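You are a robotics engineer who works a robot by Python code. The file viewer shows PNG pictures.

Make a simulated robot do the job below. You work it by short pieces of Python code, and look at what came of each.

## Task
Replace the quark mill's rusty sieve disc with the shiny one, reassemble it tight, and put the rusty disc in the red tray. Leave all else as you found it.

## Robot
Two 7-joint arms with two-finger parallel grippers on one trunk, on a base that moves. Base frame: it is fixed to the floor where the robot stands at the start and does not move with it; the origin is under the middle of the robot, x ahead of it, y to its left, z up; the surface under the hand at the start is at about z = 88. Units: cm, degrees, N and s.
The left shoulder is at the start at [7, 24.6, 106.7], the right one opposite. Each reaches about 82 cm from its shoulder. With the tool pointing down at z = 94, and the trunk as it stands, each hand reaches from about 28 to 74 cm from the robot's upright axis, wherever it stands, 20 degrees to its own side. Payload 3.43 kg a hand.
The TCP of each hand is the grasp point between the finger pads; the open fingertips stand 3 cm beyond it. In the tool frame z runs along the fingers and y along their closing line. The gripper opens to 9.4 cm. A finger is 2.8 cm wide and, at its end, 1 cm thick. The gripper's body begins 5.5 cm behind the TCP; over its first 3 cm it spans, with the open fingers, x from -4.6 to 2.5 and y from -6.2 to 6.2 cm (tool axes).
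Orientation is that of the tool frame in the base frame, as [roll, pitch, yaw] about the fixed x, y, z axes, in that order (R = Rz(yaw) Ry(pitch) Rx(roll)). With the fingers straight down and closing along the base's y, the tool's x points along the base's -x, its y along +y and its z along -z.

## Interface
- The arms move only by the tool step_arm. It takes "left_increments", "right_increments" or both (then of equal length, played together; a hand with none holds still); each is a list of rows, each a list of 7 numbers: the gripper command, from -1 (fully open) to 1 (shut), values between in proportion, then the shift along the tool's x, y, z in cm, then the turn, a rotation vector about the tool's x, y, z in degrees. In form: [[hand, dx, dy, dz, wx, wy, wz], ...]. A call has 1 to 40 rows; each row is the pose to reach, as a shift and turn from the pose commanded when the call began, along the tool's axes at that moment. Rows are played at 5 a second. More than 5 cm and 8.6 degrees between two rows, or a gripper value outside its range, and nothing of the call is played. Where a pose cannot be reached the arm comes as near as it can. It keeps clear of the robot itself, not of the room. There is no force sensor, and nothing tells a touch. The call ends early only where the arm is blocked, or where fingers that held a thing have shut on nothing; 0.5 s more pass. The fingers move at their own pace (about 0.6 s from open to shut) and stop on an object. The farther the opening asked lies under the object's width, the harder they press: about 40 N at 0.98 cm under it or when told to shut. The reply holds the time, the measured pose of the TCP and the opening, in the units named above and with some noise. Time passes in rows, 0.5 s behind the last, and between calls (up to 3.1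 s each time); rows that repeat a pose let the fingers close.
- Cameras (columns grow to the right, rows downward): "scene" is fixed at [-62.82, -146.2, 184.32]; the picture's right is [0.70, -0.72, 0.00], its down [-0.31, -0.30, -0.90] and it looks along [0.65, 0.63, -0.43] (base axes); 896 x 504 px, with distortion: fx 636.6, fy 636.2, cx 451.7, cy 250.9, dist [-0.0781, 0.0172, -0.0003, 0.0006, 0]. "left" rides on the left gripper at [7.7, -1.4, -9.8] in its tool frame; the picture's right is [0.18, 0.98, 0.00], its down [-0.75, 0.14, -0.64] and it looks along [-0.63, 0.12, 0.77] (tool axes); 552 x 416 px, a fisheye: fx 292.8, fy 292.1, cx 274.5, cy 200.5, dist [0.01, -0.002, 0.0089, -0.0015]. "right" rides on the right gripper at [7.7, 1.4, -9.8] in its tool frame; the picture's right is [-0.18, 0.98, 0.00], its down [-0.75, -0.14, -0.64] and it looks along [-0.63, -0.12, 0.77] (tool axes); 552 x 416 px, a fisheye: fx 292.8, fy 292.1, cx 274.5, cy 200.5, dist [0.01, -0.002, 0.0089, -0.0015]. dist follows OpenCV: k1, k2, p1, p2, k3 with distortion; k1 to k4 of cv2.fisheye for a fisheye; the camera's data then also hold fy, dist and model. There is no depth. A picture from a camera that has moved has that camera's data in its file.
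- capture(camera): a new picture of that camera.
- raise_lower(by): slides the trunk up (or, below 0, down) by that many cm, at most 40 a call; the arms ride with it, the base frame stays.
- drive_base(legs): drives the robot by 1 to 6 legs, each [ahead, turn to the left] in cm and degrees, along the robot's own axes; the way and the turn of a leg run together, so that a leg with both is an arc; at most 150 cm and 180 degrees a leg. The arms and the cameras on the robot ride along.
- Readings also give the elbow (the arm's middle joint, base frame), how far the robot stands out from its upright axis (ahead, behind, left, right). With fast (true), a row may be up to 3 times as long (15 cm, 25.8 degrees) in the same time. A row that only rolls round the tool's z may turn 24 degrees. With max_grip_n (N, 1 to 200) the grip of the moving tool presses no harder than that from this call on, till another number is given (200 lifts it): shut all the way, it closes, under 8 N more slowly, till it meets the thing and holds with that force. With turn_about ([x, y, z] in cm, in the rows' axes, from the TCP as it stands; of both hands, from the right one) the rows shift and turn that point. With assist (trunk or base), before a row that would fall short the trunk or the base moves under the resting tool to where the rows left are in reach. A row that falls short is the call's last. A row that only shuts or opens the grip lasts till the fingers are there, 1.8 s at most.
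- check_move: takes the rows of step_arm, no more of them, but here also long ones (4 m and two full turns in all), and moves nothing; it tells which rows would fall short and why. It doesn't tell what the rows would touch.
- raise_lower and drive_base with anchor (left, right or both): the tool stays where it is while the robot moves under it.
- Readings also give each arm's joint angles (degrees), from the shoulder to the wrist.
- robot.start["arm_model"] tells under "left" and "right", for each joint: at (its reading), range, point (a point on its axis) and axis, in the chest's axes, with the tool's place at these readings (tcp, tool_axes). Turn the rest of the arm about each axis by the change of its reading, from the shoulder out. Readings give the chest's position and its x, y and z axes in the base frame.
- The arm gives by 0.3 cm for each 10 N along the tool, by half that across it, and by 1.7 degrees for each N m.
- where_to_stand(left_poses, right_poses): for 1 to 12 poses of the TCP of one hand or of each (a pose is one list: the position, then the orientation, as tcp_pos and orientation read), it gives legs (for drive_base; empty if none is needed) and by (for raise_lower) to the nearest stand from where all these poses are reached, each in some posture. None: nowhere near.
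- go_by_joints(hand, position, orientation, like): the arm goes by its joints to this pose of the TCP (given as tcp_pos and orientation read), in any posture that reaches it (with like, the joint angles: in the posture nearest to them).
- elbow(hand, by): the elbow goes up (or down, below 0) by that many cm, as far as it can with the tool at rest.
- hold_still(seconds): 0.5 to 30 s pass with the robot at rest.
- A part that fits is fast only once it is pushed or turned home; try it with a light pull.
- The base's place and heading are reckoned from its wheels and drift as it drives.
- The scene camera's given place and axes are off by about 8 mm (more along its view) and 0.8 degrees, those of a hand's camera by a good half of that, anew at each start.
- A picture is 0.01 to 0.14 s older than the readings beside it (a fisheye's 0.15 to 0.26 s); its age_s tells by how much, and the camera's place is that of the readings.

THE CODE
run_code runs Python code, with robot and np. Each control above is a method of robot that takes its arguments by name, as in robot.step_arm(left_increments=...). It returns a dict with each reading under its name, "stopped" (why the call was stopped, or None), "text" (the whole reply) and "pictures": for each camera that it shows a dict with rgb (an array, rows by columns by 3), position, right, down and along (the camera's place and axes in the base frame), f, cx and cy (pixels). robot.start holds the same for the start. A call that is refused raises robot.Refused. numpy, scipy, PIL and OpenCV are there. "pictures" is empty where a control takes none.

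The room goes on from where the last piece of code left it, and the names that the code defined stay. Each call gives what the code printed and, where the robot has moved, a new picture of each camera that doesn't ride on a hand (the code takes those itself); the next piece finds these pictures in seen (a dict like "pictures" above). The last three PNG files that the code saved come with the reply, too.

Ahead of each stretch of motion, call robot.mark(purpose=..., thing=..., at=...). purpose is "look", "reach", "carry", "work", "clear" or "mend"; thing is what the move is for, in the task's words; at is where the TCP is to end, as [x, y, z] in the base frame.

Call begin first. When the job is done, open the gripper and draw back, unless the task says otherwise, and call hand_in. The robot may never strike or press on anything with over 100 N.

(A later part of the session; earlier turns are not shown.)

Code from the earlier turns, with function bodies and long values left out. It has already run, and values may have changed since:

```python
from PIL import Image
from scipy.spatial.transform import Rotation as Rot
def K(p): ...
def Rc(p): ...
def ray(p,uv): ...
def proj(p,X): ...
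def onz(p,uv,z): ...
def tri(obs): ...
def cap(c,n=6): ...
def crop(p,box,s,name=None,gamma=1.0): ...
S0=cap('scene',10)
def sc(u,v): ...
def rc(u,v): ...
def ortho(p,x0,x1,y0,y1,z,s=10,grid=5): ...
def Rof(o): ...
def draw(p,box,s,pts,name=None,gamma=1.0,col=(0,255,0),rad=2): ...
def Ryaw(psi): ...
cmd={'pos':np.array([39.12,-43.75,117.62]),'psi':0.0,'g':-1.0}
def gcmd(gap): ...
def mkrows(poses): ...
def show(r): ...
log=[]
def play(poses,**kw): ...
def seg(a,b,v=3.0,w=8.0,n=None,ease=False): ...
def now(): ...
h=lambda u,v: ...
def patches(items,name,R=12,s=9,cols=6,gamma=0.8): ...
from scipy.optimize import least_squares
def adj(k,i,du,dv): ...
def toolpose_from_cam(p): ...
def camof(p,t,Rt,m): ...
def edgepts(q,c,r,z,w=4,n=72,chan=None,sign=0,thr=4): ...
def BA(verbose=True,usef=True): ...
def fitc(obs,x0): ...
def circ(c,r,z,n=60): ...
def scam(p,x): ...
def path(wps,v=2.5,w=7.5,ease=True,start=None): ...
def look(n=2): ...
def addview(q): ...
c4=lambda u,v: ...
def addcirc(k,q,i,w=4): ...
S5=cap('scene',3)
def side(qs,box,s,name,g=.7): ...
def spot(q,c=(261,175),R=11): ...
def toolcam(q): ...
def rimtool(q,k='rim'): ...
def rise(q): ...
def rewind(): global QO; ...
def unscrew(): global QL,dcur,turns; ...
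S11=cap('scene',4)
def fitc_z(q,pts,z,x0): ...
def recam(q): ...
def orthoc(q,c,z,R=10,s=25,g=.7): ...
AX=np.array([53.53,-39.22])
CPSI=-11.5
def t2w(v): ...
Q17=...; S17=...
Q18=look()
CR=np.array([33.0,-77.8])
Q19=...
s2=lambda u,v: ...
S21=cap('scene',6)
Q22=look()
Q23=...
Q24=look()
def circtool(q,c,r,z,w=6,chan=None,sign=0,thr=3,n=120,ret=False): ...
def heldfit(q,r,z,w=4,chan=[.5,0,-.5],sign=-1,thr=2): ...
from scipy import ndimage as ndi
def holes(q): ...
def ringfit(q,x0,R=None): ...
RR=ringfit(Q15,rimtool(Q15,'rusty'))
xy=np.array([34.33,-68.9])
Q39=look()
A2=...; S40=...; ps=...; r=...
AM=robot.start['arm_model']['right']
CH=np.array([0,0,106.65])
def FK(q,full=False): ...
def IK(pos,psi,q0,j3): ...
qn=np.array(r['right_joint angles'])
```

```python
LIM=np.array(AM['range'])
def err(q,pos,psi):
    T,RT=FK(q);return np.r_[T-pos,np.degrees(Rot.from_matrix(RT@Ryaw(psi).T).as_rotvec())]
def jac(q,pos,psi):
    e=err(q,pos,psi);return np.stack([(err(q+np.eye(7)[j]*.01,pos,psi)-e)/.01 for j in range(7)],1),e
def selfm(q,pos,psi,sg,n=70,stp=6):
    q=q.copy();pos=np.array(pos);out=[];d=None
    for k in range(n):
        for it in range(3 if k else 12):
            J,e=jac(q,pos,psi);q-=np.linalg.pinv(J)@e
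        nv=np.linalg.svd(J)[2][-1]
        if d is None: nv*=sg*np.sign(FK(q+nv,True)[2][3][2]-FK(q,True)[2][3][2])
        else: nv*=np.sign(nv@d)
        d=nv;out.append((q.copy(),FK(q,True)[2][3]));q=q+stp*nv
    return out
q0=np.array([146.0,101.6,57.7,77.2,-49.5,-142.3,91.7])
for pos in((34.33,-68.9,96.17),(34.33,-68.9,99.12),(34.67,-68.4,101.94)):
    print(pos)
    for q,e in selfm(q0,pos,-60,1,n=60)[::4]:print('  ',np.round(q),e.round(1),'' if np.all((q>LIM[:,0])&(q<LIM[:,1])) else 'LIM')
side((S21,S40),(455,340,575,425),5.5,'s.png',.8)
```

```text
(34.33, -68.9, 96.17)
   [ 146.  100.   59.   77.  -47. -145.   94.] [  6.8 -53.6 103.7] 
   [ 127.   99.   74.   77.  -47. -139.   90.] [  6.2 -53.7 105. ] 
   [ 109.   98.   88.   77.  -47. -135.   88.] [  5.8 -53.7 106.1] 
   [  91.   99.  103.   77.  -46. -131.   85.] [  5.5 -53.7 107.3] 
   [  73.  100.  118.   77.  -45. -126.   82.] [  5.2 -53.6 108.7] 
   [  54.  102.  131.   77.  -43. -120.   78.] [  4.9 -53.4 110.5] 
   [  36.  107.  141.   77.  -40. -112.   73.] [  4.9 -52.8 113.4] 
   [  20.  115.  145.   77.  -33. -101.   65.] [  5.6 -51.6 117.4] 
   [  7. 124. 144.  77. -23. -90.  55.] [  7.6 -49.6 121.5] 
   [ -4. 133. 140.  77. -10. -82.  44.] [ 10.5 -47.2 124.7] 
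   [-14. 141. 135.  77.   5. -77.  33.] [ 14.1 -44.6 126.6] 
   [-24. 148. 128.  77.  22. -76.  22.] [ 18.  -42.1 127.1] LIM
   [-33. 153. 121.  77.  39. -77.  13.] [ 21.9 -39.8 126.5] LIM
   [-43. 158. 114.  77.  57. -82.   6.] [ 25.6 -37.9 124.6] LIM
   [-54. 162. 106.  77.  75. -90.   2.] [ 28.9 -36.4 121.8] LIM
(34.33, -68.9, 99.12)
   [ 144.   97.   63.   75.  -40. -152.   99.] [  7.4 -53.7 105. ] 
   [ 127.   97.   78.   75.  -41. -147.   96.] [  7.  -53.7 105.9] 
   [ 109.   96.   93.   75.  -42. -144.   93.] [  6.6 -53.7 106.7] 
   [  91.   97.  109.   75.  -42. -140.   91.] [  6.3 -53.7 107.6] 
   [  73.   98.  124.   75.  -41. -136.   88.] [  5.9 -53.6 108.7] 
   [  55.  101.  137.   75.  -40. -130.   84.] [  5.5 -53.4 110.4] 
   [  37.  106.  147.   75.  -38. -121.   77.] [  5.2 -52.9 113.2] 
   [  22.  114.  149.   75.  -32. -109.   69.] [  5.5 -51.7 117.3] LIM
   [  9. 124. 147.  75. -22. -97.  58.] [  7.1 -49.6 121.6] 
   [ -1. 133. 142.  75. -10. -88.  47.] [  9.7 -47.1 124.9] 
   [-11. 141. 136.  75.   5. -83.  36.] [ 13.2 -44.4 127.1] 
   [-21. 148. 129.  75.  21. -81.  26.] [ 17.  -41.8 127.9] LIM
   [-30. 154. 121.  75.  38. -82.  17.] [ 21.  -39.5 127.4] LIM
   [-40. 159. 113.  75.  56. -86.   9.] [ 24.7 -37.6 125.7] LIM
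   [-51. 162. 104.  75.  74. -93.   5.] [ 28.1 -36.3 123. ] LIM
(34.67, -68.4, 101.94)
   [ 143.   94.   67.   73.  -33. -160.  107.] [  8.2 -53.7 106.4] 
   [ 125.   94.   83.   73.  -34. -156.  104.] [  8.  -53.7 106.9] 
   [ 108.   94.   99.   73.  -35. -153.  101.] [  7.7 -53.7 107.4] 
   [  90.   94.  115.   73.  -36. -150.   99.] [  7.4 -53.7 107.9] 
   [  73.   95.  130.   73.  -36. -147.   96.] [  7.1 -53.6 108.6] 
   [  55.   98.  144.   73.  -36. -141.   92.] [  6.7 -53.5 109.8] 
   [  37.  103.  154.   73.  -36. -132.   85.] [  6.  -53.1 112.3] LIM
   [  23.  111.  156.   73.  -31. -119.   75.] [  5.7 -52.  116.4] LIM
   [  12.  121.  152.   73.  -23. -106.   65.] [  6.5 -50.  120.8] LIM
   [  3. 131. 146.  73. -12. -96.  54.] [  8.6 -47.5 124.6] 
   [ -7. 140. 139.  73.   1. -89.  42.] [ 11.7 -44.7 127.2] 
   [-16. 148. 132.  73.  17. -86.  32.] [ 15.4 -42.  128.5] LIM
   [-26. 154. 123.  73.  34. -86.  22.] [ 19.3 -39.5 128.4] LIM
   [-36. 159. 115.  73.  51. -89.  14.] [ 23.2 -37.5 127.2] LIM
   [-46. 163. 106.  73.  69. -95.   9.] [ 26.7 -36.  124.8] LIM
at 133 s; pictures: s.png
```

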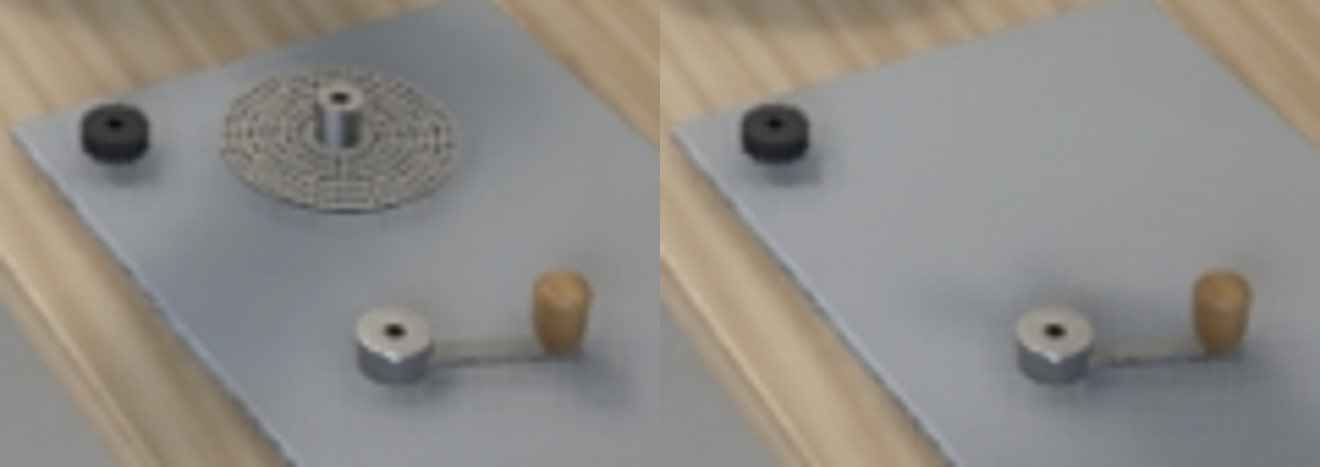

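```python
for pos in((34,-62,101),(32,-62,102),(31,-63,104),(33,-60,100),(35,-62,99),(30,-66,102),(33,-65,100)):
    o=selfm(q0,pos,-50,1,n=30,stp=8);Q=np.array([q for q,e in o]);
    print(pos,'j3max',Q[:,2].max().round(1),'start',np.round(o[0][0]),o[0][1].round(1),robot.check_move(right_increments=mkrows(path([(pos,-50,1)])))['text'][:100])
```

```text
(34, -62, 101) j3max 145.7 start [ 133.  101.   76.   91.  -21. -167.  116.] [  5.5 -53.6 104.3] every row is in reach
(32, -62, 102) j3max 142.1 start [ 120.  103.   90.   93.  -14. -171.  120.] [  3.8 -53.5 104.8] every row is in reach
(31, -63, 104) j3max 142.8 start [ 104.  103.  106.   91.  -10. -173.  120.] [  3.3 -53.5 106.6] every row is in reach
(33, -60, 100) j3max 142.0 start [ 131.  104.   77.   98.  -19. -167.  120.] [  4.1 -53.4 103.2] every row is in reach
(35, -62, 99) j3max 146.0 start [ 140.  102.   67.   91.  -30. -158.  108.] [  5.9 -53.5 103.5] every row is in reach
(30, -66, 102) j3max 138.5 start [ 118.  104.   93.   87.  -17. -172.  113.] [  3.3 -53.4 104.9] every row is in reach
(33, -65, 100) j3max 142.8 start [ 137.  102.   73.   87.  -27. -165.  108.] [  5.4 -53.5 103.7] every row is in reach
at 133 s; pictures: scene
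```

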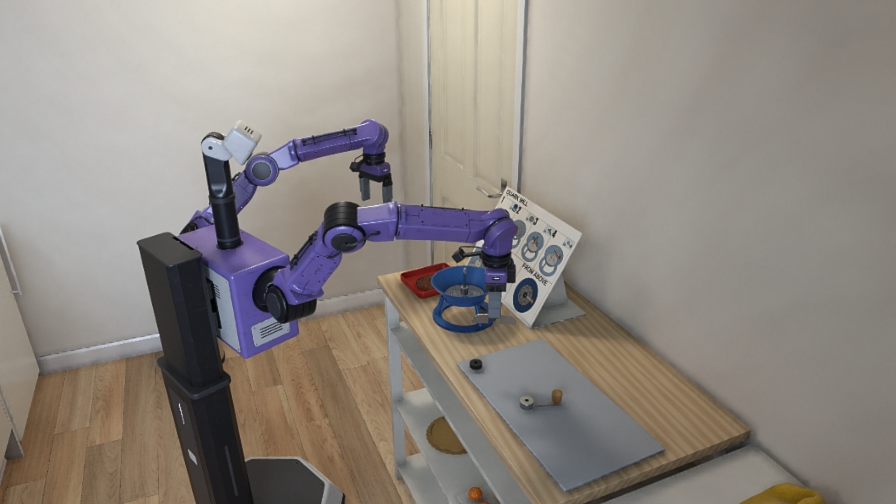

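```python
def play(poses,check=True,**kw):
    if check:
        t=robot.check_move(right_increments=mkrows(poses))['text']
        assert t.startswith('every row'),t
    r=robot.step_arm(right_increments=mkrows(poses),**kw)
    log.append((dict(cmd),{k:v for k,v in r.items() if k!='pictures'}))
    if r['stopped'] is not None or 'out of reach' in r['text']:
        print('STOPPED',r['text']);raise RuntimeError('stopped')
    cmd['pos']=np.array(poses[-1][0],float);cmd['psi']=float(poses[-1][1]);cmd['g']=float(poses[-1][2])
    print('cmd',np.round(cmd['pos'],2),round(cmd['psi'],1),end=' ');show(r)
    return r
P=(33.5,-67.5,97.5)
robot.mark(purpose='mend',thing="the arm's posture, with the mill's rotor in hand",at=list(P))
r=play(path([(P,-50,1)]));print(r['right_elbow'])
r=robot.elbow(hand='right',by=float(103.2-r['right_elbow'][2]));print(r['text'])
```

```text
cmd [ 33.5 -67.5  97.5] -50.0 {'stopped': None, 'time_s': 135.0, 'right_tcp_pos': [33.56, -67.52, 97.31], 'right_orientation': [179.9, -0.2, 130.1], 'right_finger_gap': 2.33, 'right_joint angles': [-3.5, 137.8, 137.0, 81.0, -6.1, -80.2, 32.1], 'chest position': [-0.0, -0.03, 106.66]}
[10.43, -45.72, 126.89]
time_s: 137.9
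left_tcp_pos: [53.62, -1.89, 115.7]
left_orientation: [-180.0, 0.0, -180.0]
left_finger_gap: 9.38
left_joint angles: [141.2, -14.5, 34.1, 41.2, 31.3, -122.6, 76.0]
left_elbow: [26.46, 15.67, 126.58]
right_tcp_pos: [33.59, -67.54, 97.28]
right_orientation: [179.9, -0.1, 129.8]
right_finger_gap: 2.33
right_joint angles: [100.7, 100.4, 97.4, 81.0, -42.9, -137.1, 81.7]
right_elbow: [4.42, -53.6, 106.51]
right hand out of reach, approached as far as the arm can: row 1
trunk travel left (down, up): [-64.7, 19.3]
robot x, y, heading: [-0.02, -0.07, 0.1]
stands out: [59.1, 27.2, 31.2, 73.5]
chest position: [0.06, -0.09, 106.62]
chest axes: [[1.0, 0.0001, -0.0002], [-0.0001, 1.0, 0.0004], [0.0002, -0.0004, 1.0]]
at 138 s; pictures: scene
```

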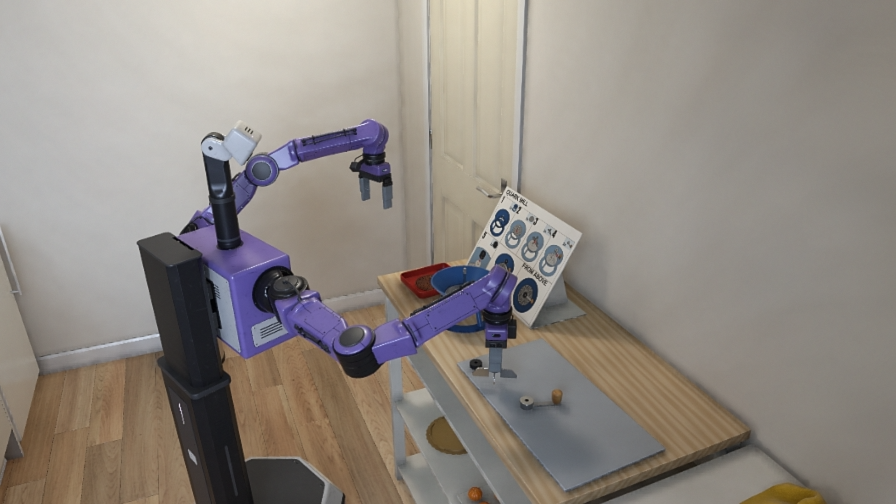

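```python
cmd['pos']=np.array([33.57,-67.5,97.32]);cmd['psi']=-50.05
A2=np.array([53.58,-39.2])
ps=path([((43.5,-64,98.0),-45,1),((48,-57,107),-32,1),((51.8,-44.5,111.5),-17,1),((*A2,111),CPSI,1)],v=3.0)
print(robot.check_move(right_increments=mkrows(ps+[((*A2,107.8),CPSI,1),((*A2,101),CPSI,1)]))['text'])
```

```text
every row is in reach
at 138 s; pictures: scene
```

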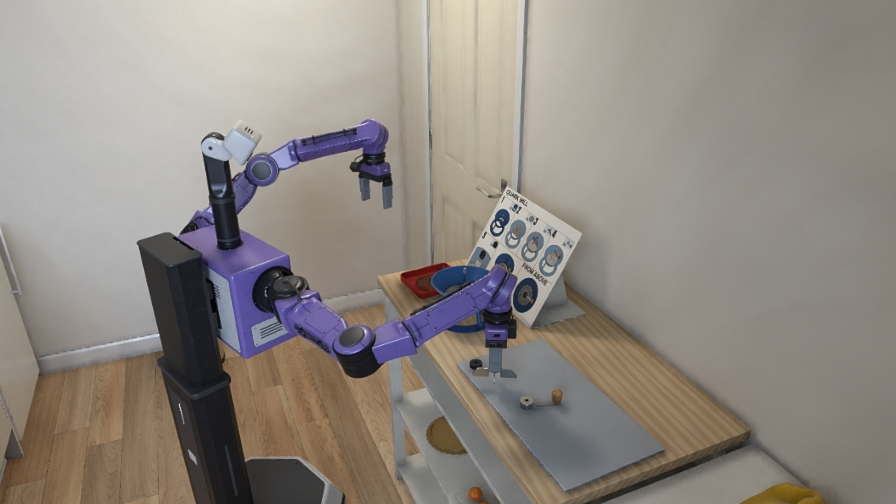

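```python
robot.mark(purpose='carry',thing="the mill's rotor, onto the spindle",at=[*AX,101.3])
ps+=seg(ps[-1],((*A2,107.9),CPSI,1),n=4,ease=True)
r=play(ps);print(r['right_elbow'])
Q41=look();a=rimtool(Q41);print(a,ringfit(Q41,a+[0,0,4.12],RR));S41=cap('scene',4)
side((Q23,Q41),(200,20,340,230),4.5,'n.png',.8);crop(S41,(425,235,505,340),10,'s.png',.6)
def darkc(q,c,R=14):
    g=q['rgbf'].mean(2)[c[1]-R:c[1]+R+1,c[0]-R:c[0]+R+1];lo=np.percentile(g,10);hi=np.percentile(g,70)
    m=g<lo+.55*(hi-lo);lab,n=ndi.label(m);m=ndi.binary_fill_holes(lab==lab[R,R]);yy,xx=np.nonzero(m)
    return np.array([c[0]-R+xx.mean(),c[1]-R+yy.mean(),np.sqrt(m.sum()/np.pi)])
print(darkc(Q23,(259,197)),darkc(Q24,(259,197)),darkc(Q41,(259,200)))
```

```text
cmd [ 53.58 -39.2  107.9 ] -11.5 {'stopped': None, 'time_s': 142.3, 'right_tcp_pos': [53.37, -39.28, 108.07], 'right_orientation': [-180.0, 0.2, 168.4], 'right_finger_gap': 2.33, 'right_joint angles': [125.5, 56.3, 72.6, 76.5, -23.5, -135.6, 81.9], 'chest position': [-0.11, -0.02, 106.76]}
[22.71, -47.13, 116.77]
tool [ 53.4  -39.27 108.02] [-179.96    0.14  168.41]
[-0.    0.08  8.84] (array([ 0.01,  0.12, 12.95]), np.int64(46))
[259.74 197.25   8.81] [259.93 197.27   9.08] [259.89 199.64   8.87]
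at 142 s; pictures: scene, n.png, s.png
```

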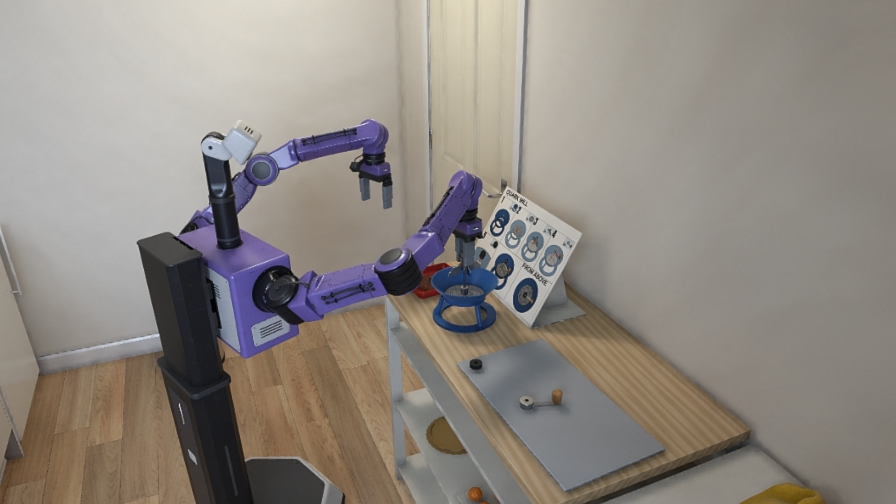

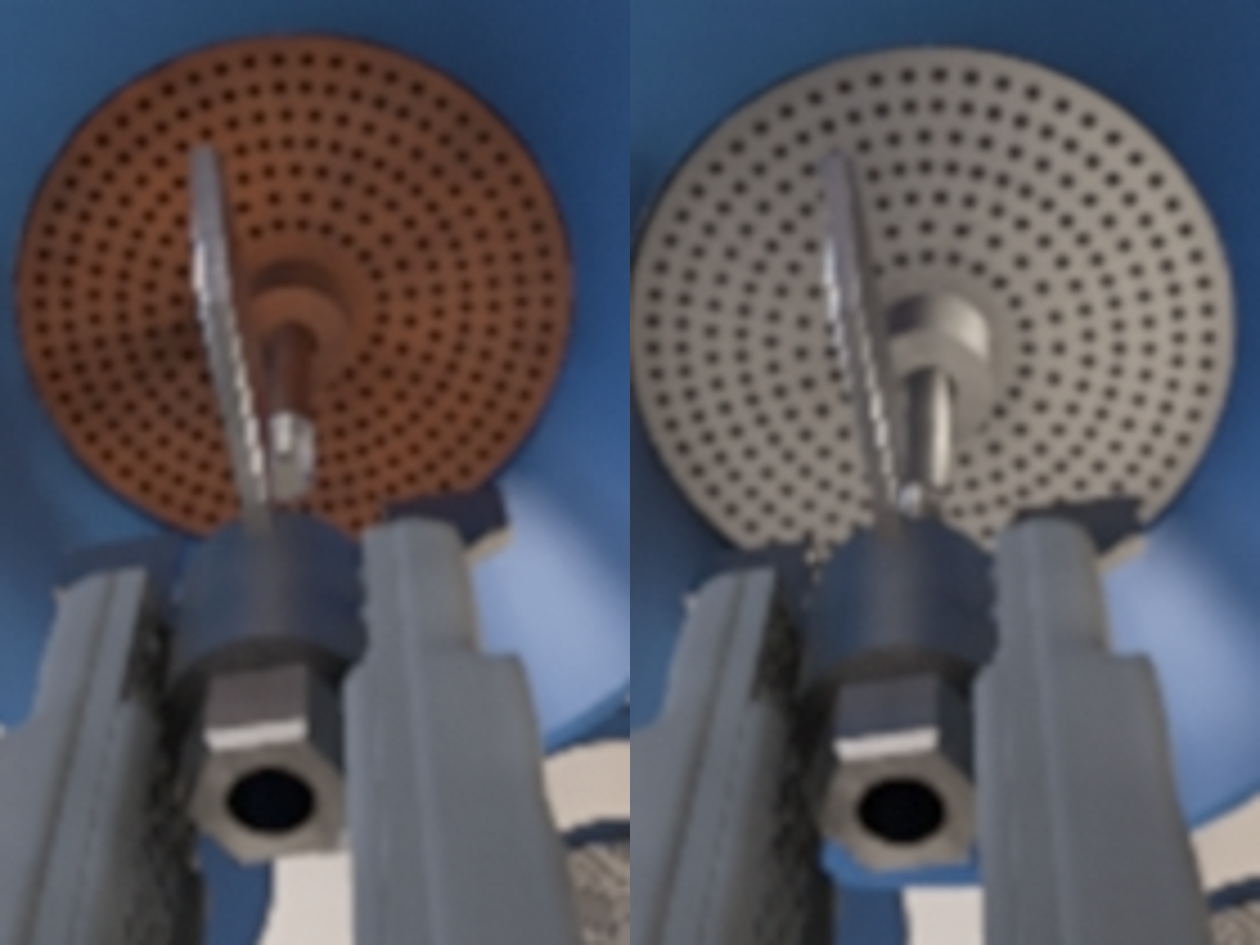

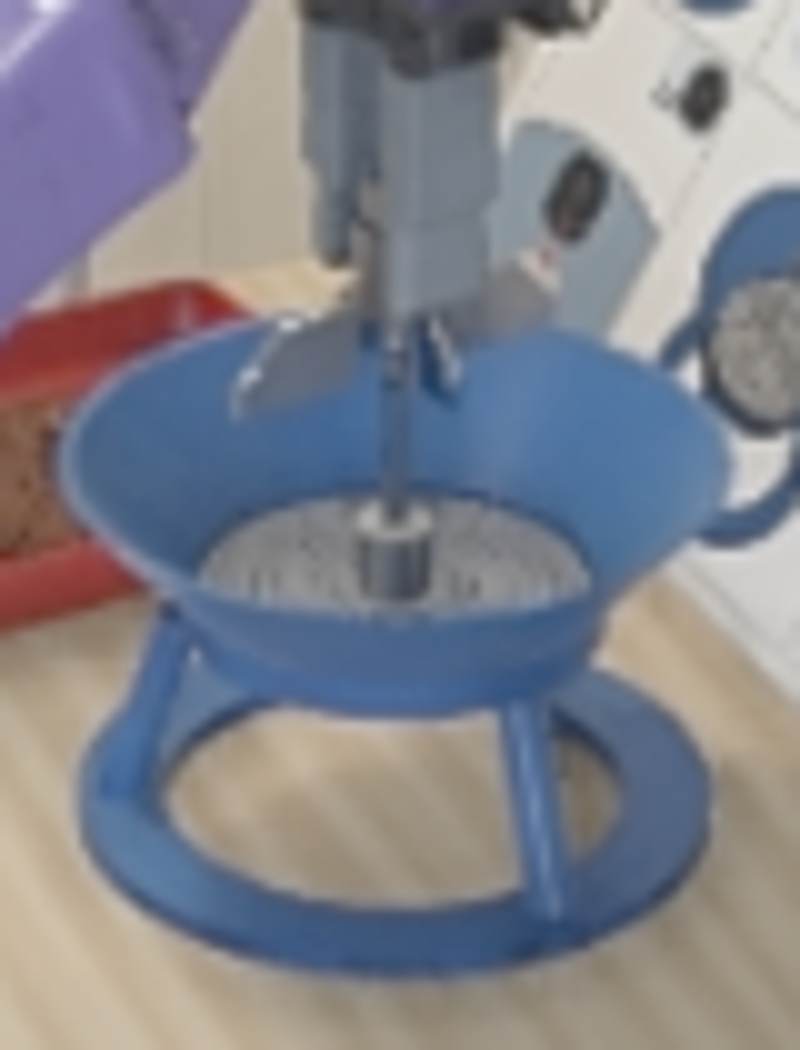

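```python
xy=cmd['pos'][:2]+t2w([.05,.07])
r=play([((*xy,z),CPSI,1) for z in(107.6,107.3,107.0,106.7,106.3)])
Q42=look();a=rimtool(Q42);print(a,darkc(Q42,(259,200)))
if a[2]<7.25 and abs(darkc(Q42,(259,200))[1]-199.6)<1.5:
    x2=xy+[.06,0]
    r=play(path([((*x2,104.5),CPSI,1),((*x2,102),CPSI,1),((*x2,101.0),CPSI,1)],v=.9))
    Q43=look();a=rimtool(Q43);print(a,darkc(Q43,(259,200)),rimtool(Q22))
    side((Q22,Q43),(170,20,350,260),3.6,'n.png',.8)
```

```text
cmd [ 53.54 -39.12 106.3 ] -11.5 {'stopped': None, 'time_s': 143.8, 'right_tcp_pos': [53.64, -39.25, 106.46], 'right_orientation': [-180.0, 0.2, 168.4], 'right_finger_gap': 2.33, 'right_joint angles': [124.2, 57.5, 72.7, 78.6, -26.0, -132.8, 80.7], 'chest position': [-0.1, -0.01, 106.76]}
tool [ 53.59 -39.19 106.48] [179.96   0.13 168.34]
[-0.05 -0.    7.23] [259.83 199.65   8.74]
cmd [ 53.6  -39.12 101.  ] -11.5 {'stopped': None, 'time_s': 145.5, 'right_tcp_pos': [53.71, -39.21, 101.38], 'right_orientation': [-180.0, 0.2, 168.4], 'right_finger_gap': 2.33, 'right_joint angles': [117.7, 60.8, 74.5, 83.2, -34.3, -124.9, 77.0], 'chest position': [0.03, 0.04, 106.59]}
tool [ 53.63 -39.15 101.26] [-179.99    0.1   168.37]
[ 0.08 -0.02  1.89] [256.69 202.54   9.67] [ 0.01 -0.02  1.95]
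at 146 s; pictures: scene, n.png
```

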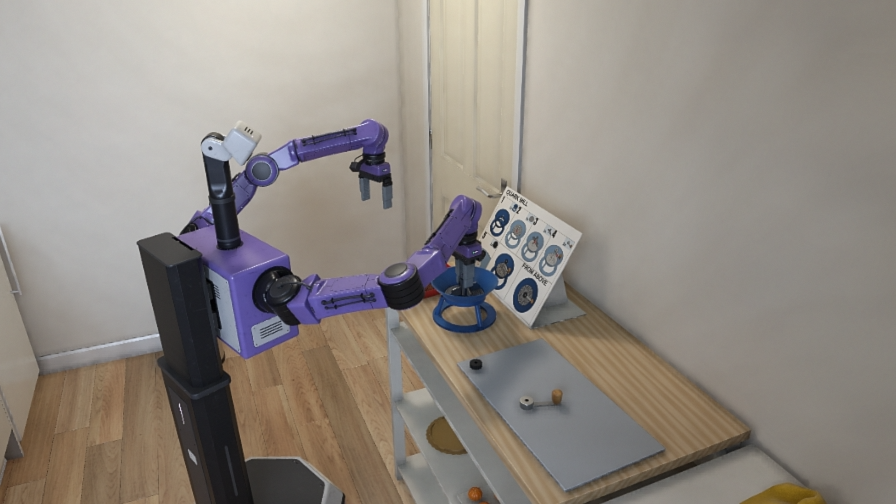

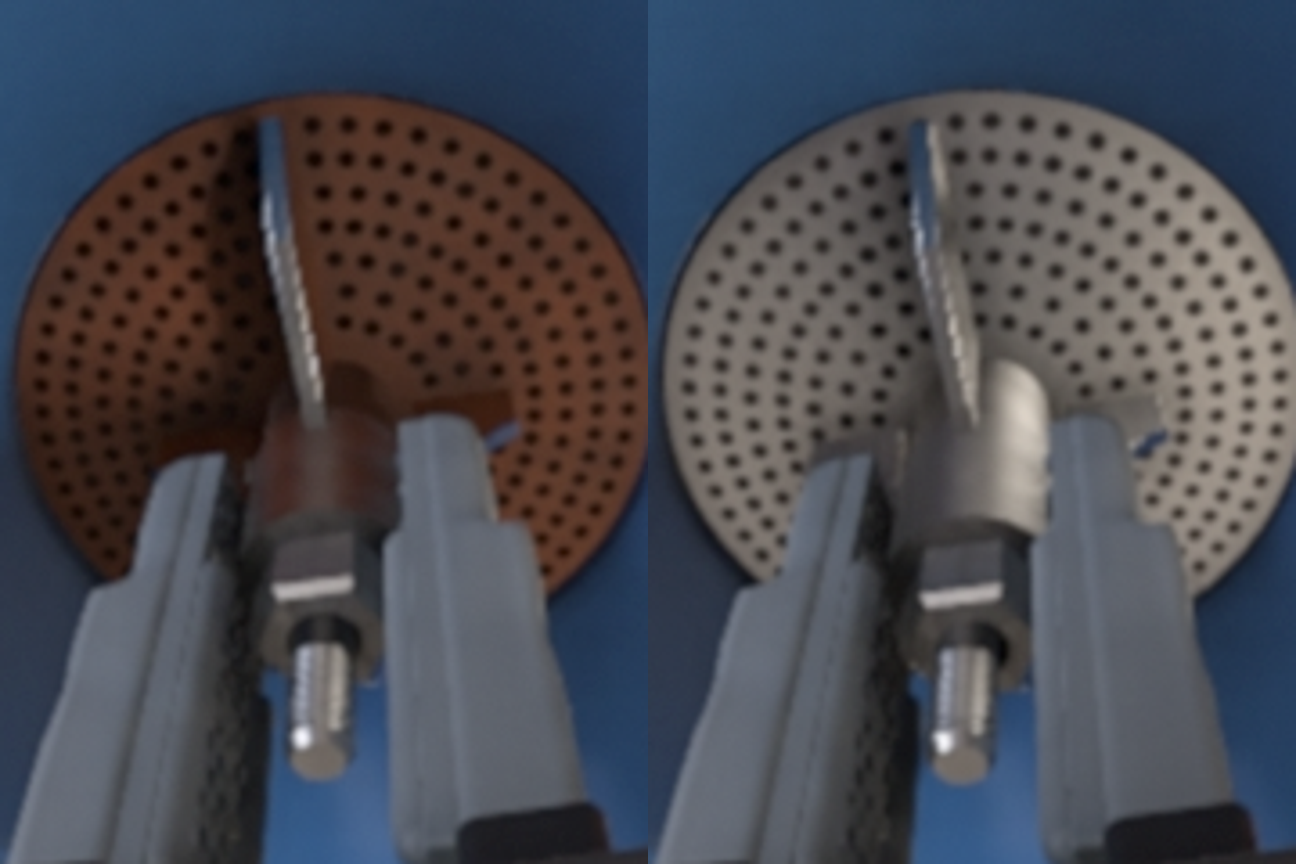

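```python
xy=cmd['pos'][:2].copy();g=gcmd(4.0)
robot.mark(purpose='clear',thing="the mill's rotor",at=[*xy,107.3])
r=play([((*xy,101.2),CPSI,g),((*xy,102.3),CPSI,g),((*xy,105),CPSI,g),((*xy,107.0),CPSI,g),((*xy,107.3),CPSI,g)])
Q44=look();print(rimtool(Q44))
robot.mark(purpose='reach',thing="the mill's crank",at=[*CR,91.8])
g2=gcmd(4.8)
ps=path([((51.5,-43.5,108.5),-14,g),((44,-61,105),-28,g2),((34.3,-76,98.5),-39,g2),((*CR,94.6),-40,g2)],v=3.4)
r=play(ps)
Q45=look()
side((Q44,Q45),(130,0,420,280),2.3,'r.png')
hc=darkc(Q19,(260,181));print(hc,darkc(Q18,(260,181)),[onz(toolcam(Q19),[hc[:2]],z) for z in(1.3,1.4,1.5)])
p=proj(Q45,[*CR,90.35])[0];d=darkc(Q45,(int(p[0]),int(p[1])),11);print(d,onz(Q45,[d[:2]],90.35),onz(toolcam(Q45),[d[:2]],Q45['tp'][0][2]-90.35))
Image.fromarray(np.hstack([orthoc(q,CR,89.5,9,35) for q in(Q19,Q45)])).save('o.png')
```

```text
cmd [ 53.6  -39.12 107.3 ] -11.5 {'stopped': None, 'time_s': 146.9, 'right_tcp_pos': [53.63, -39.13, 107.35], 'right_orientation': [-180.0, 0.2, 168.5], 'right_finger_gap': 4.03, 'right_joint angles': [124.0, 56.8, 74.1, 77.4, -24.5, -135.2, 82.2], 'chest position': [0.07, 0.06, 106.59]}
tool [ 53.64 -39.09 107.37] [-179.96    0.16  168.48]
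[-0.05 -0.13  7.83]
cmd [ 33.  -77.8  94.6] -40.0 {'stopped': None, 'time_s': 150.6, 'right_tcp_pos': [32.97, -77.89, 94.59], 'right_orientation': [179.9, 0.1, 139.7], 'right_finger_gap': 4.75, 'right_joint angles': [128.3, 88.3, 65.4, 47.0, -54.4, -125.4, 42.0], 'chest position': [0.06, 0.04, 106.57]}
tool [ 32.95 -77.86  94.52] [179.89   0.03 139.72]
[260.86 181.18   8.39] [261.   182.14   8.02] [array([[0.09, 0.04, 1.3 ]]), array([[0.01, 0.02, 1.4 ]]), array([[-0.06,  0.  ,  1.5 ]])]
[262.42 149.33   7.36] [[ 32.87 -77.7   90.35]] [[0.16 0.06 4.17]]
at 151 s; pictures: scene, r.png, o.png
```

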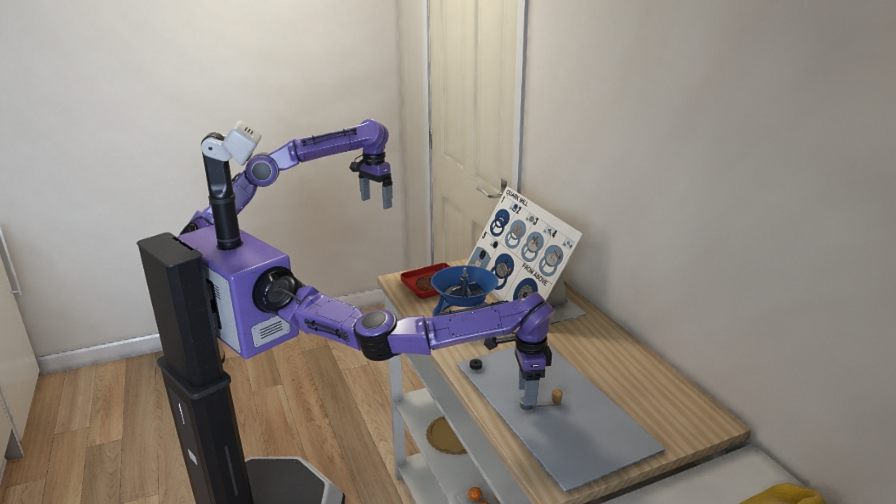

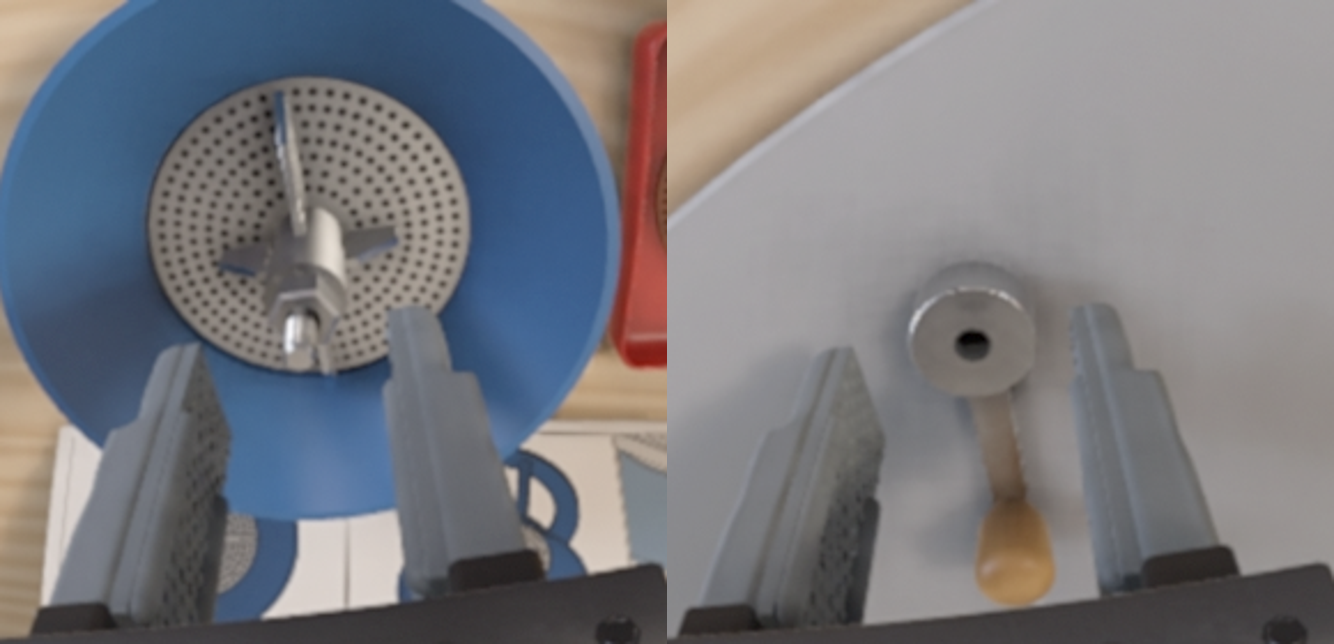

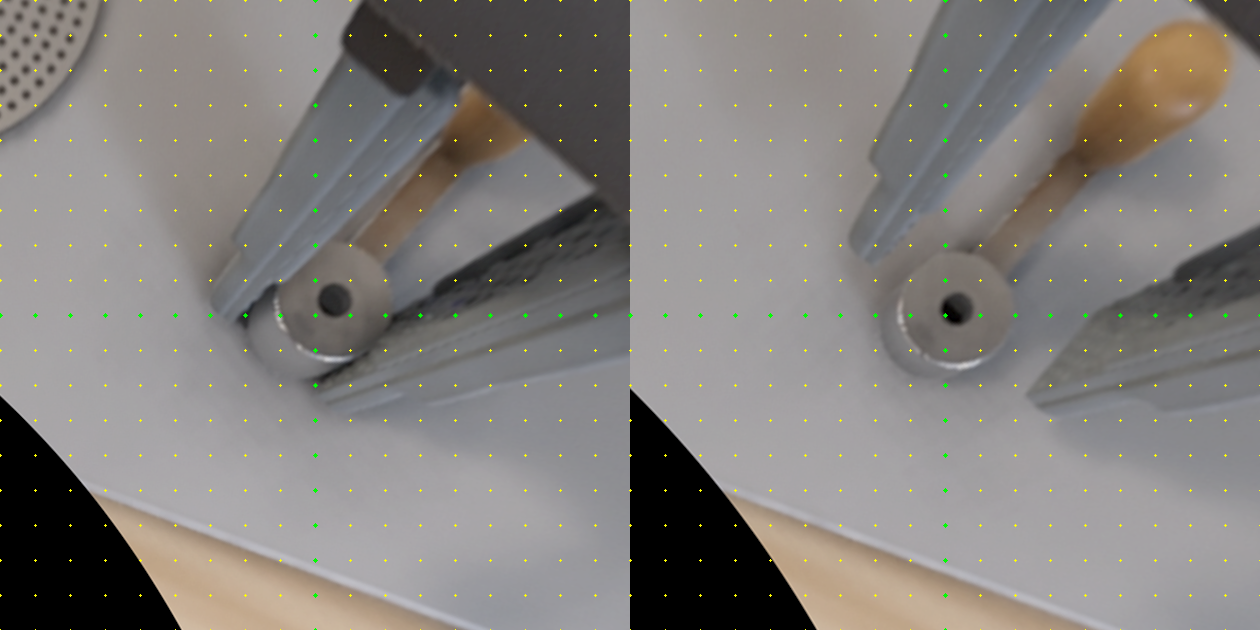

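```python
xy=cmd['pos'][:2]+t2w([.1,.06])
r=play(seg(now(),((*xy,91.88),-39.8,gcmd(4.4)),n=4,ease=True)+[((*xy,91.88),-39.8,1)])
Q46=look();print(darkc(Q46,(260,181)))
assert 3.0<r['right_finger_gap']<3.5
robot.mark(purpose='carry',thing="the mill's crank, onto the rotor's hex",at=[*AX,103.25])
A2=np.array([53.55,-39.17])
ps=path([((*xy,94.5),-39.8,1),((41,-69,98.5),-32,1),((48.5,-54.5,106.5),-21,1),((52.3,-42.5,108.6),-13,1),((*A2,108),CPSI,1),((*A2,107.1),CPSI,1)],v=3.0)
r=play(ps)
Q47=look();a=rimtool(Q47);print(a,ringfit(Q47,a+[0,0,4.12],RR),darkc(Q47,(260,181)));S47=cap('scene',4)
side((Q18,Q47),(185,15,350,275),4,'n.png',.8)
```

```text
cmd [ 32.96 -77.69  91.88] -39.8 {'stopped': None, 'time_s': 152.9, 'right_tcp_pos': [32.94, -77.68, 91.93], 'right_orientation': [179.9, 0.0, 140.3], 'right_finger_gap': 3.21, 'right_joint angles': [126.6, 90.4, 63.4, 49.9, -55.5, -120.3, 39.9], 'chest position': [0.08, 0.03, 106.57]}
tool [ 32.92 -77.63  91.88] [179.91  -0.02 140.26]
[261.63 181.51   8.18]
cmd [ 53.55 -39.17 107.1 ] -11.5 {'stopped': None, 'time_s': 157.3, 'right_tcp_pos': [53.53, -39.23, 107.44], 'right_orientation': [-179.9, 0.1, 168.8], 'right_finger_gap': 3.21, 'right_joint angles': [125.7, 56.5, 71.5, 77.3, -24.4, -133.7, 80.5], 'chest position': [0.04, -0.05, 106.78]}
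tool [ 53.51 -39.18 107.42] [-179.99    0.09  168.77]
[-0.04 -0.04  8.05] (array([-0.04, -0.  , 12.16]), np.int64(50)) [261.74 182.82   7.46]
at 157 s; pictures: scene, n.png
```

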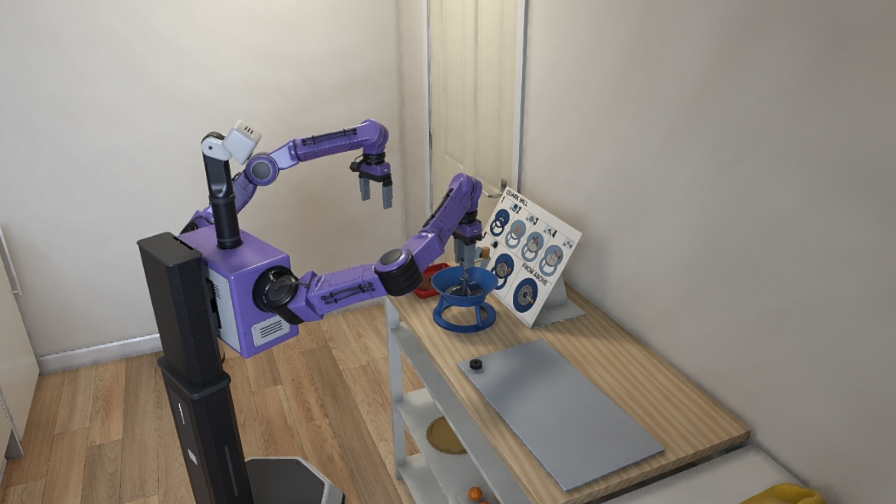

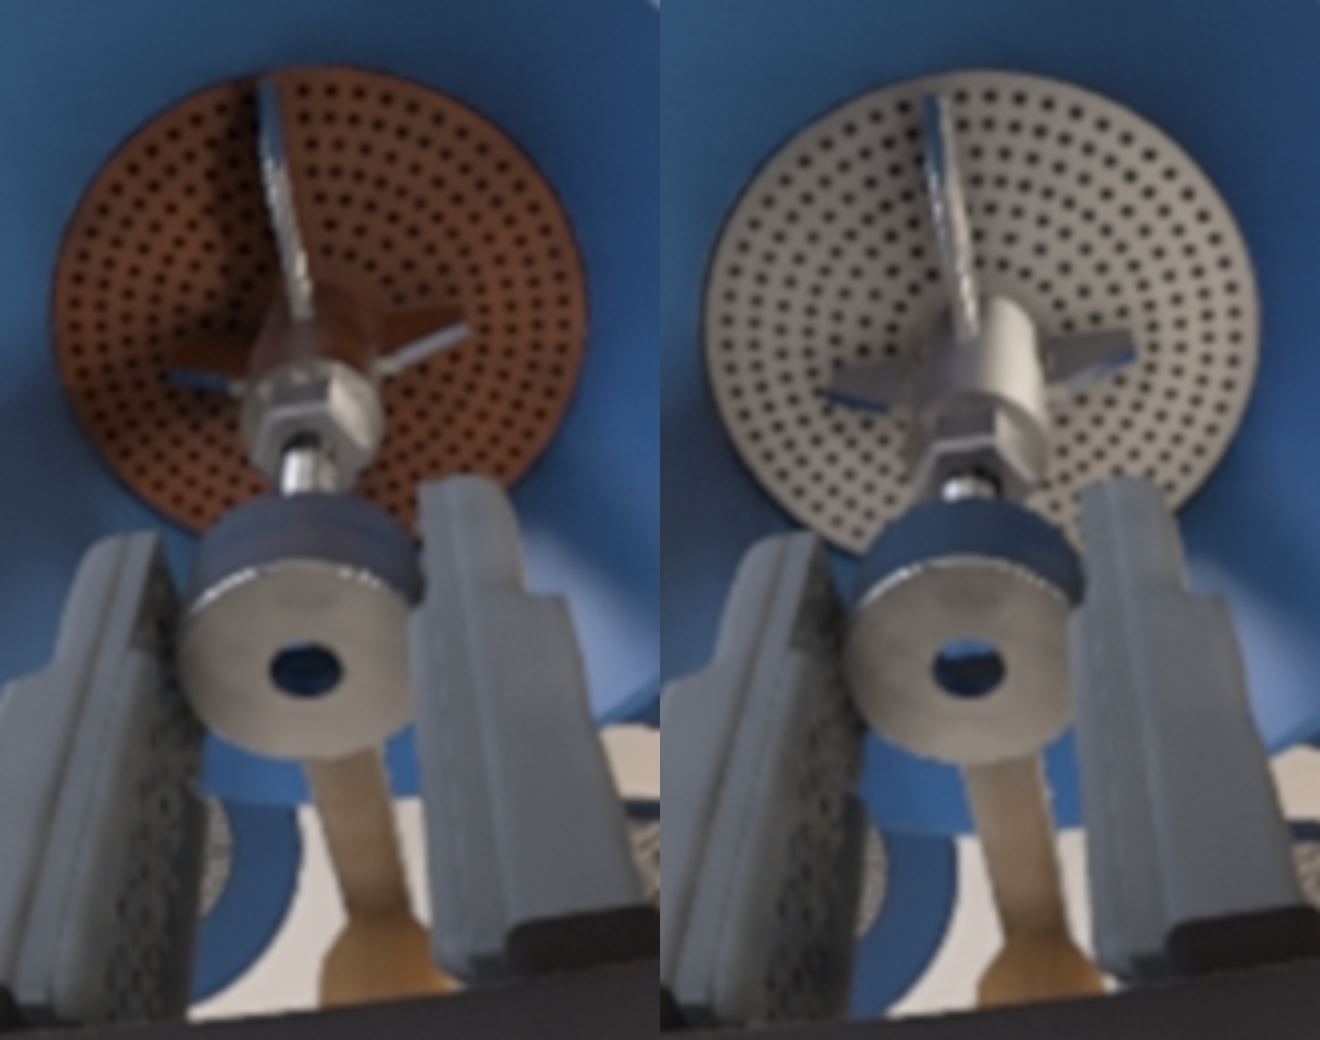

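```python
xy=cmd['pos'][:2]+t2w([-.05,-.04])
r=play([((*xy,z),-10.9,1) for z in(106.5,105.8,105.3,104.9,104.5)])
Q48=look();a=rimtool(Q48);print(a)
if a[2]<5.5:
    r=play([((*xy,z),-10.9,1) for z in(104.2,103.9,103.6,103.3,103.0)])
    Q49=look();a=rimtool(Q49);print(a,rimtool(Q17));S49=cap('scene',3)
    side((Q17,Q49),(185,15,350,275),4,'n.png',.8);side((S17,S49),(435,245,500,305),10,'s.png',.6)
else: side((Q47,Q48),(185,15,350,275),4,'n.png',.8)
```

```text
cmd [ 53.59 -39.22 104.5 ] -10.9 {'stopped': None, 'time_s': 158.9, 'right_tcp_pos': [53.41, -39.15, 104.81], 'right_orientation': [180.0, 0.2, 169.2], 'right_finger_gap': 3.21, 'right_joint angles': [123.4, 58.7, 71.5, 80.5, -28.5, -129.3, 78.0], 'chest position': [0.03, -0.08, 106.78]}
tool [ 53.43 -39.1  104.75] [-179.99    0.14  169.19]
[-0.12 -0.04  5.46]
cmd [ 53.59 -39.22 103.  ] -10.9 {'stopped': None, 'time_s': 160.1, 'right_tcp_pos': [53.45, -39.2, 103.7], 'right_orientation': [-180.0, 0.3, 169.2], 'right_finger_gap': 3.21, 'right_joint angles': [121.0, 59.7, 73.4, 81.5, -30.6, -128.3, 77.7], 'chest position': [-0.0, -0.0, 106.53]}
tool [ 53.48 -39.15 103.67] [179.99   0.26 169.14]
[-0.07  0.03  4.28] [0.01 0.01 3.81]
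at 160 s; pictures: scene, n.png, s.png
```

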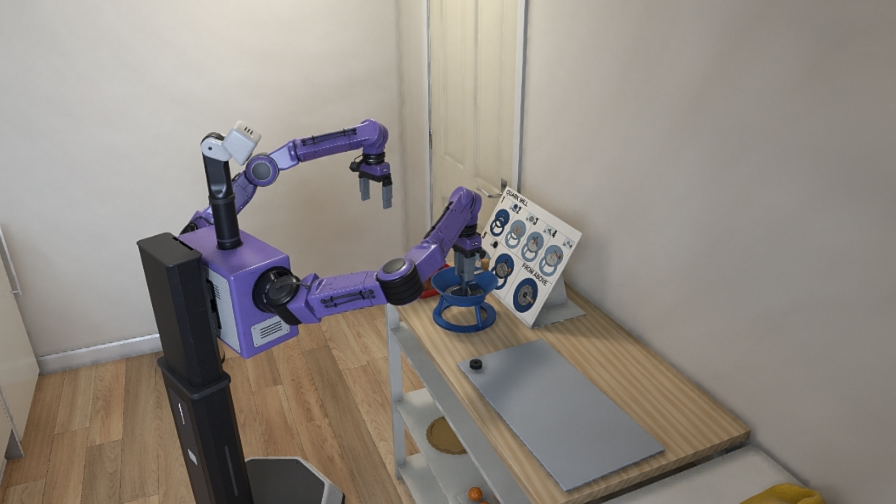

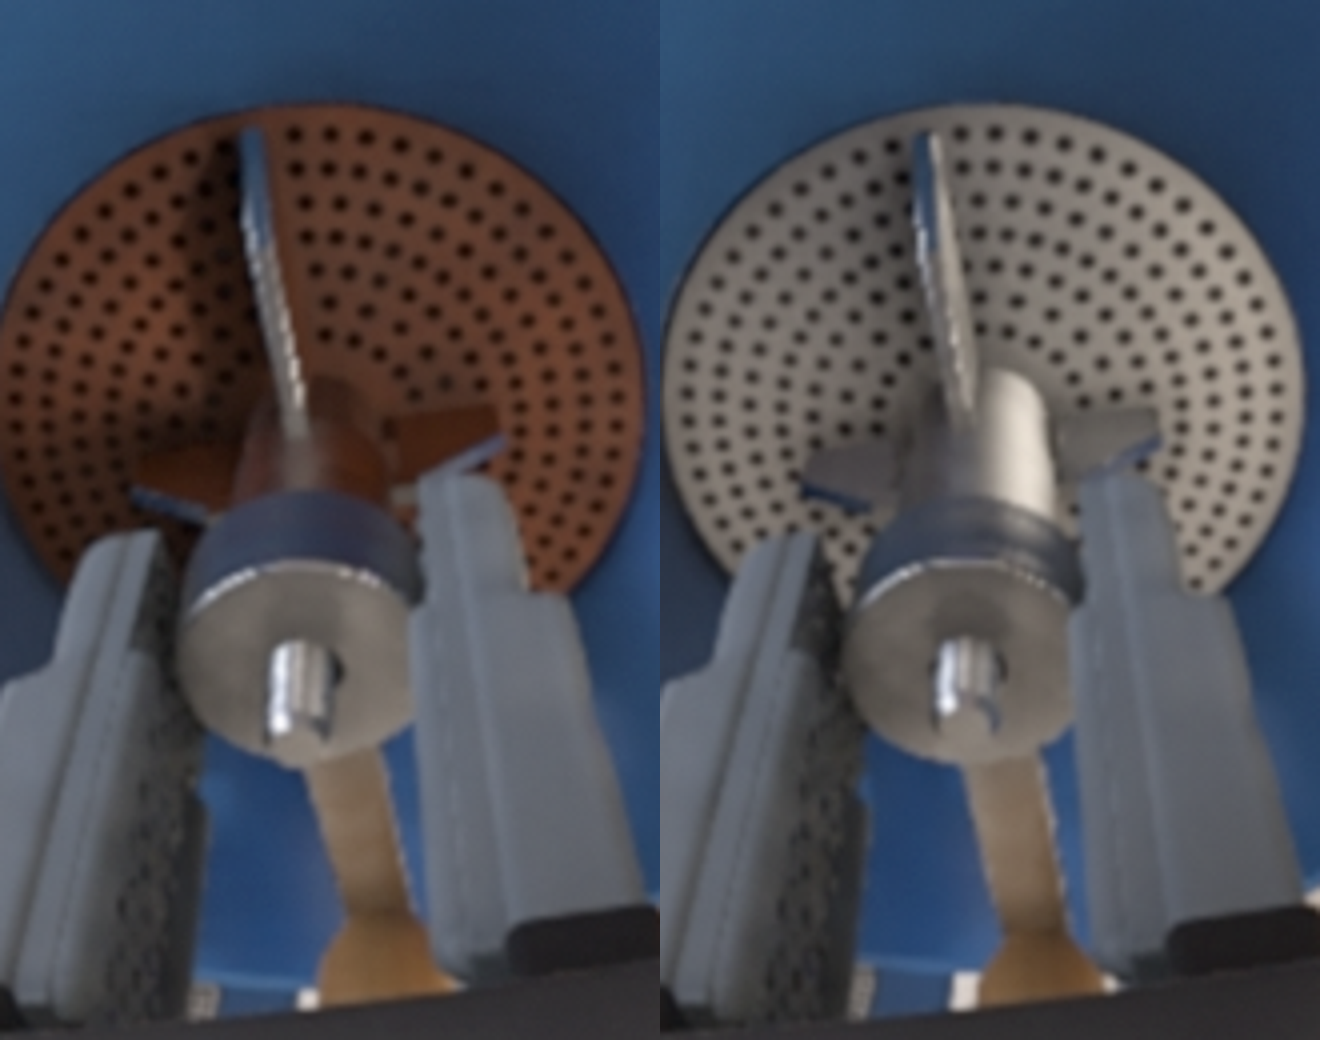

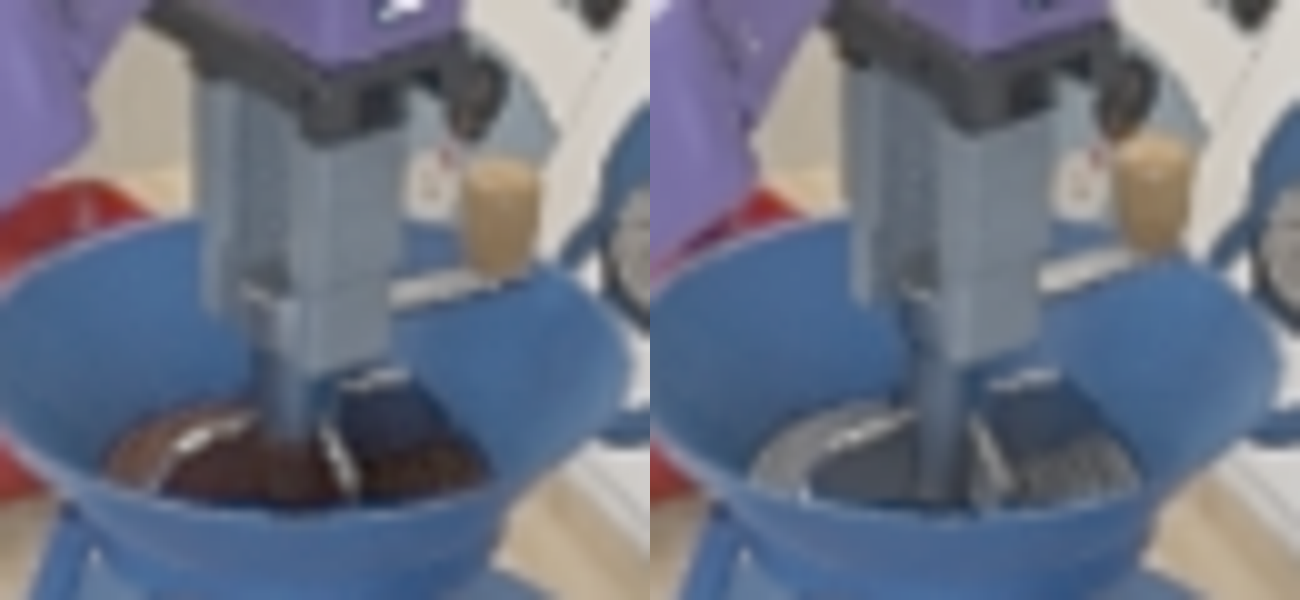

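```python
xy=cmd['pos'][:2]+t2w([-.07,.02])
robot.mark(purpose='work',thing="seat the mill's crank on the rotor's hex",at=[*xy,103.2])
r=play([((*xy,103.0),-13,1),((*xy,102.95),-15.5,1),((*xy,102.9),-12,1),((*xy,102.85),-8,1),((*xy,102.85),-11.3,1)])
Q50=look();a=rimtool(Q50);print(a,rimtool(Q17));S50=cap('scene',6)
side((Q49,Q50),(185,15,350,275),4,'n.png',.8);side((S0,S17,S50),(470,250,500,290),14,'s.png',.6)
def handle(S):
    a=S['rgbf'][255:276,478:492];m=np.clip((a[...,0]-a[...,2]-25)/30,0,1);yy,xx=np.mgrid[255:276,478:492];return np.array([(m*xx).sum()/m.sum(),(m*yy).sum()/m.sum(),m.sum()])
for S in(S0,S5,S11,S17,S49,S50):print(handle(S))
```

```text
cmd [ 53.66 -39.21 102.85] -11.3 {'stopped': None, 'time_s': 161.5, 'right_tcp_pos': [53.45, -39.16, 103.7], 'right_orientation': [179.9, 0.3, 169.1], 'right_finger_gap': 3.21, 'right_joint angles': [121.6, 59.4, 72.4, 81.2, -30.5, -127.6, 77.2], 'chest position': [-0.1, 0.12, 106.55]}
tool [ 53.48 -39.12 103.67] [179.9    0.27 169.02]
[-0.08 -0.03  4.28] [0.01 0.01 3.81]
[484.47 263.99  56.52]
[484.59 263.88  53.61]
[485.23 265.35  48.98]
[484.9  264.98  51.85]
[485.04 262.56  54.37]
[484.8  262.53  54.48]
at 162 s; pictures: scene, n.png, s.png
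```

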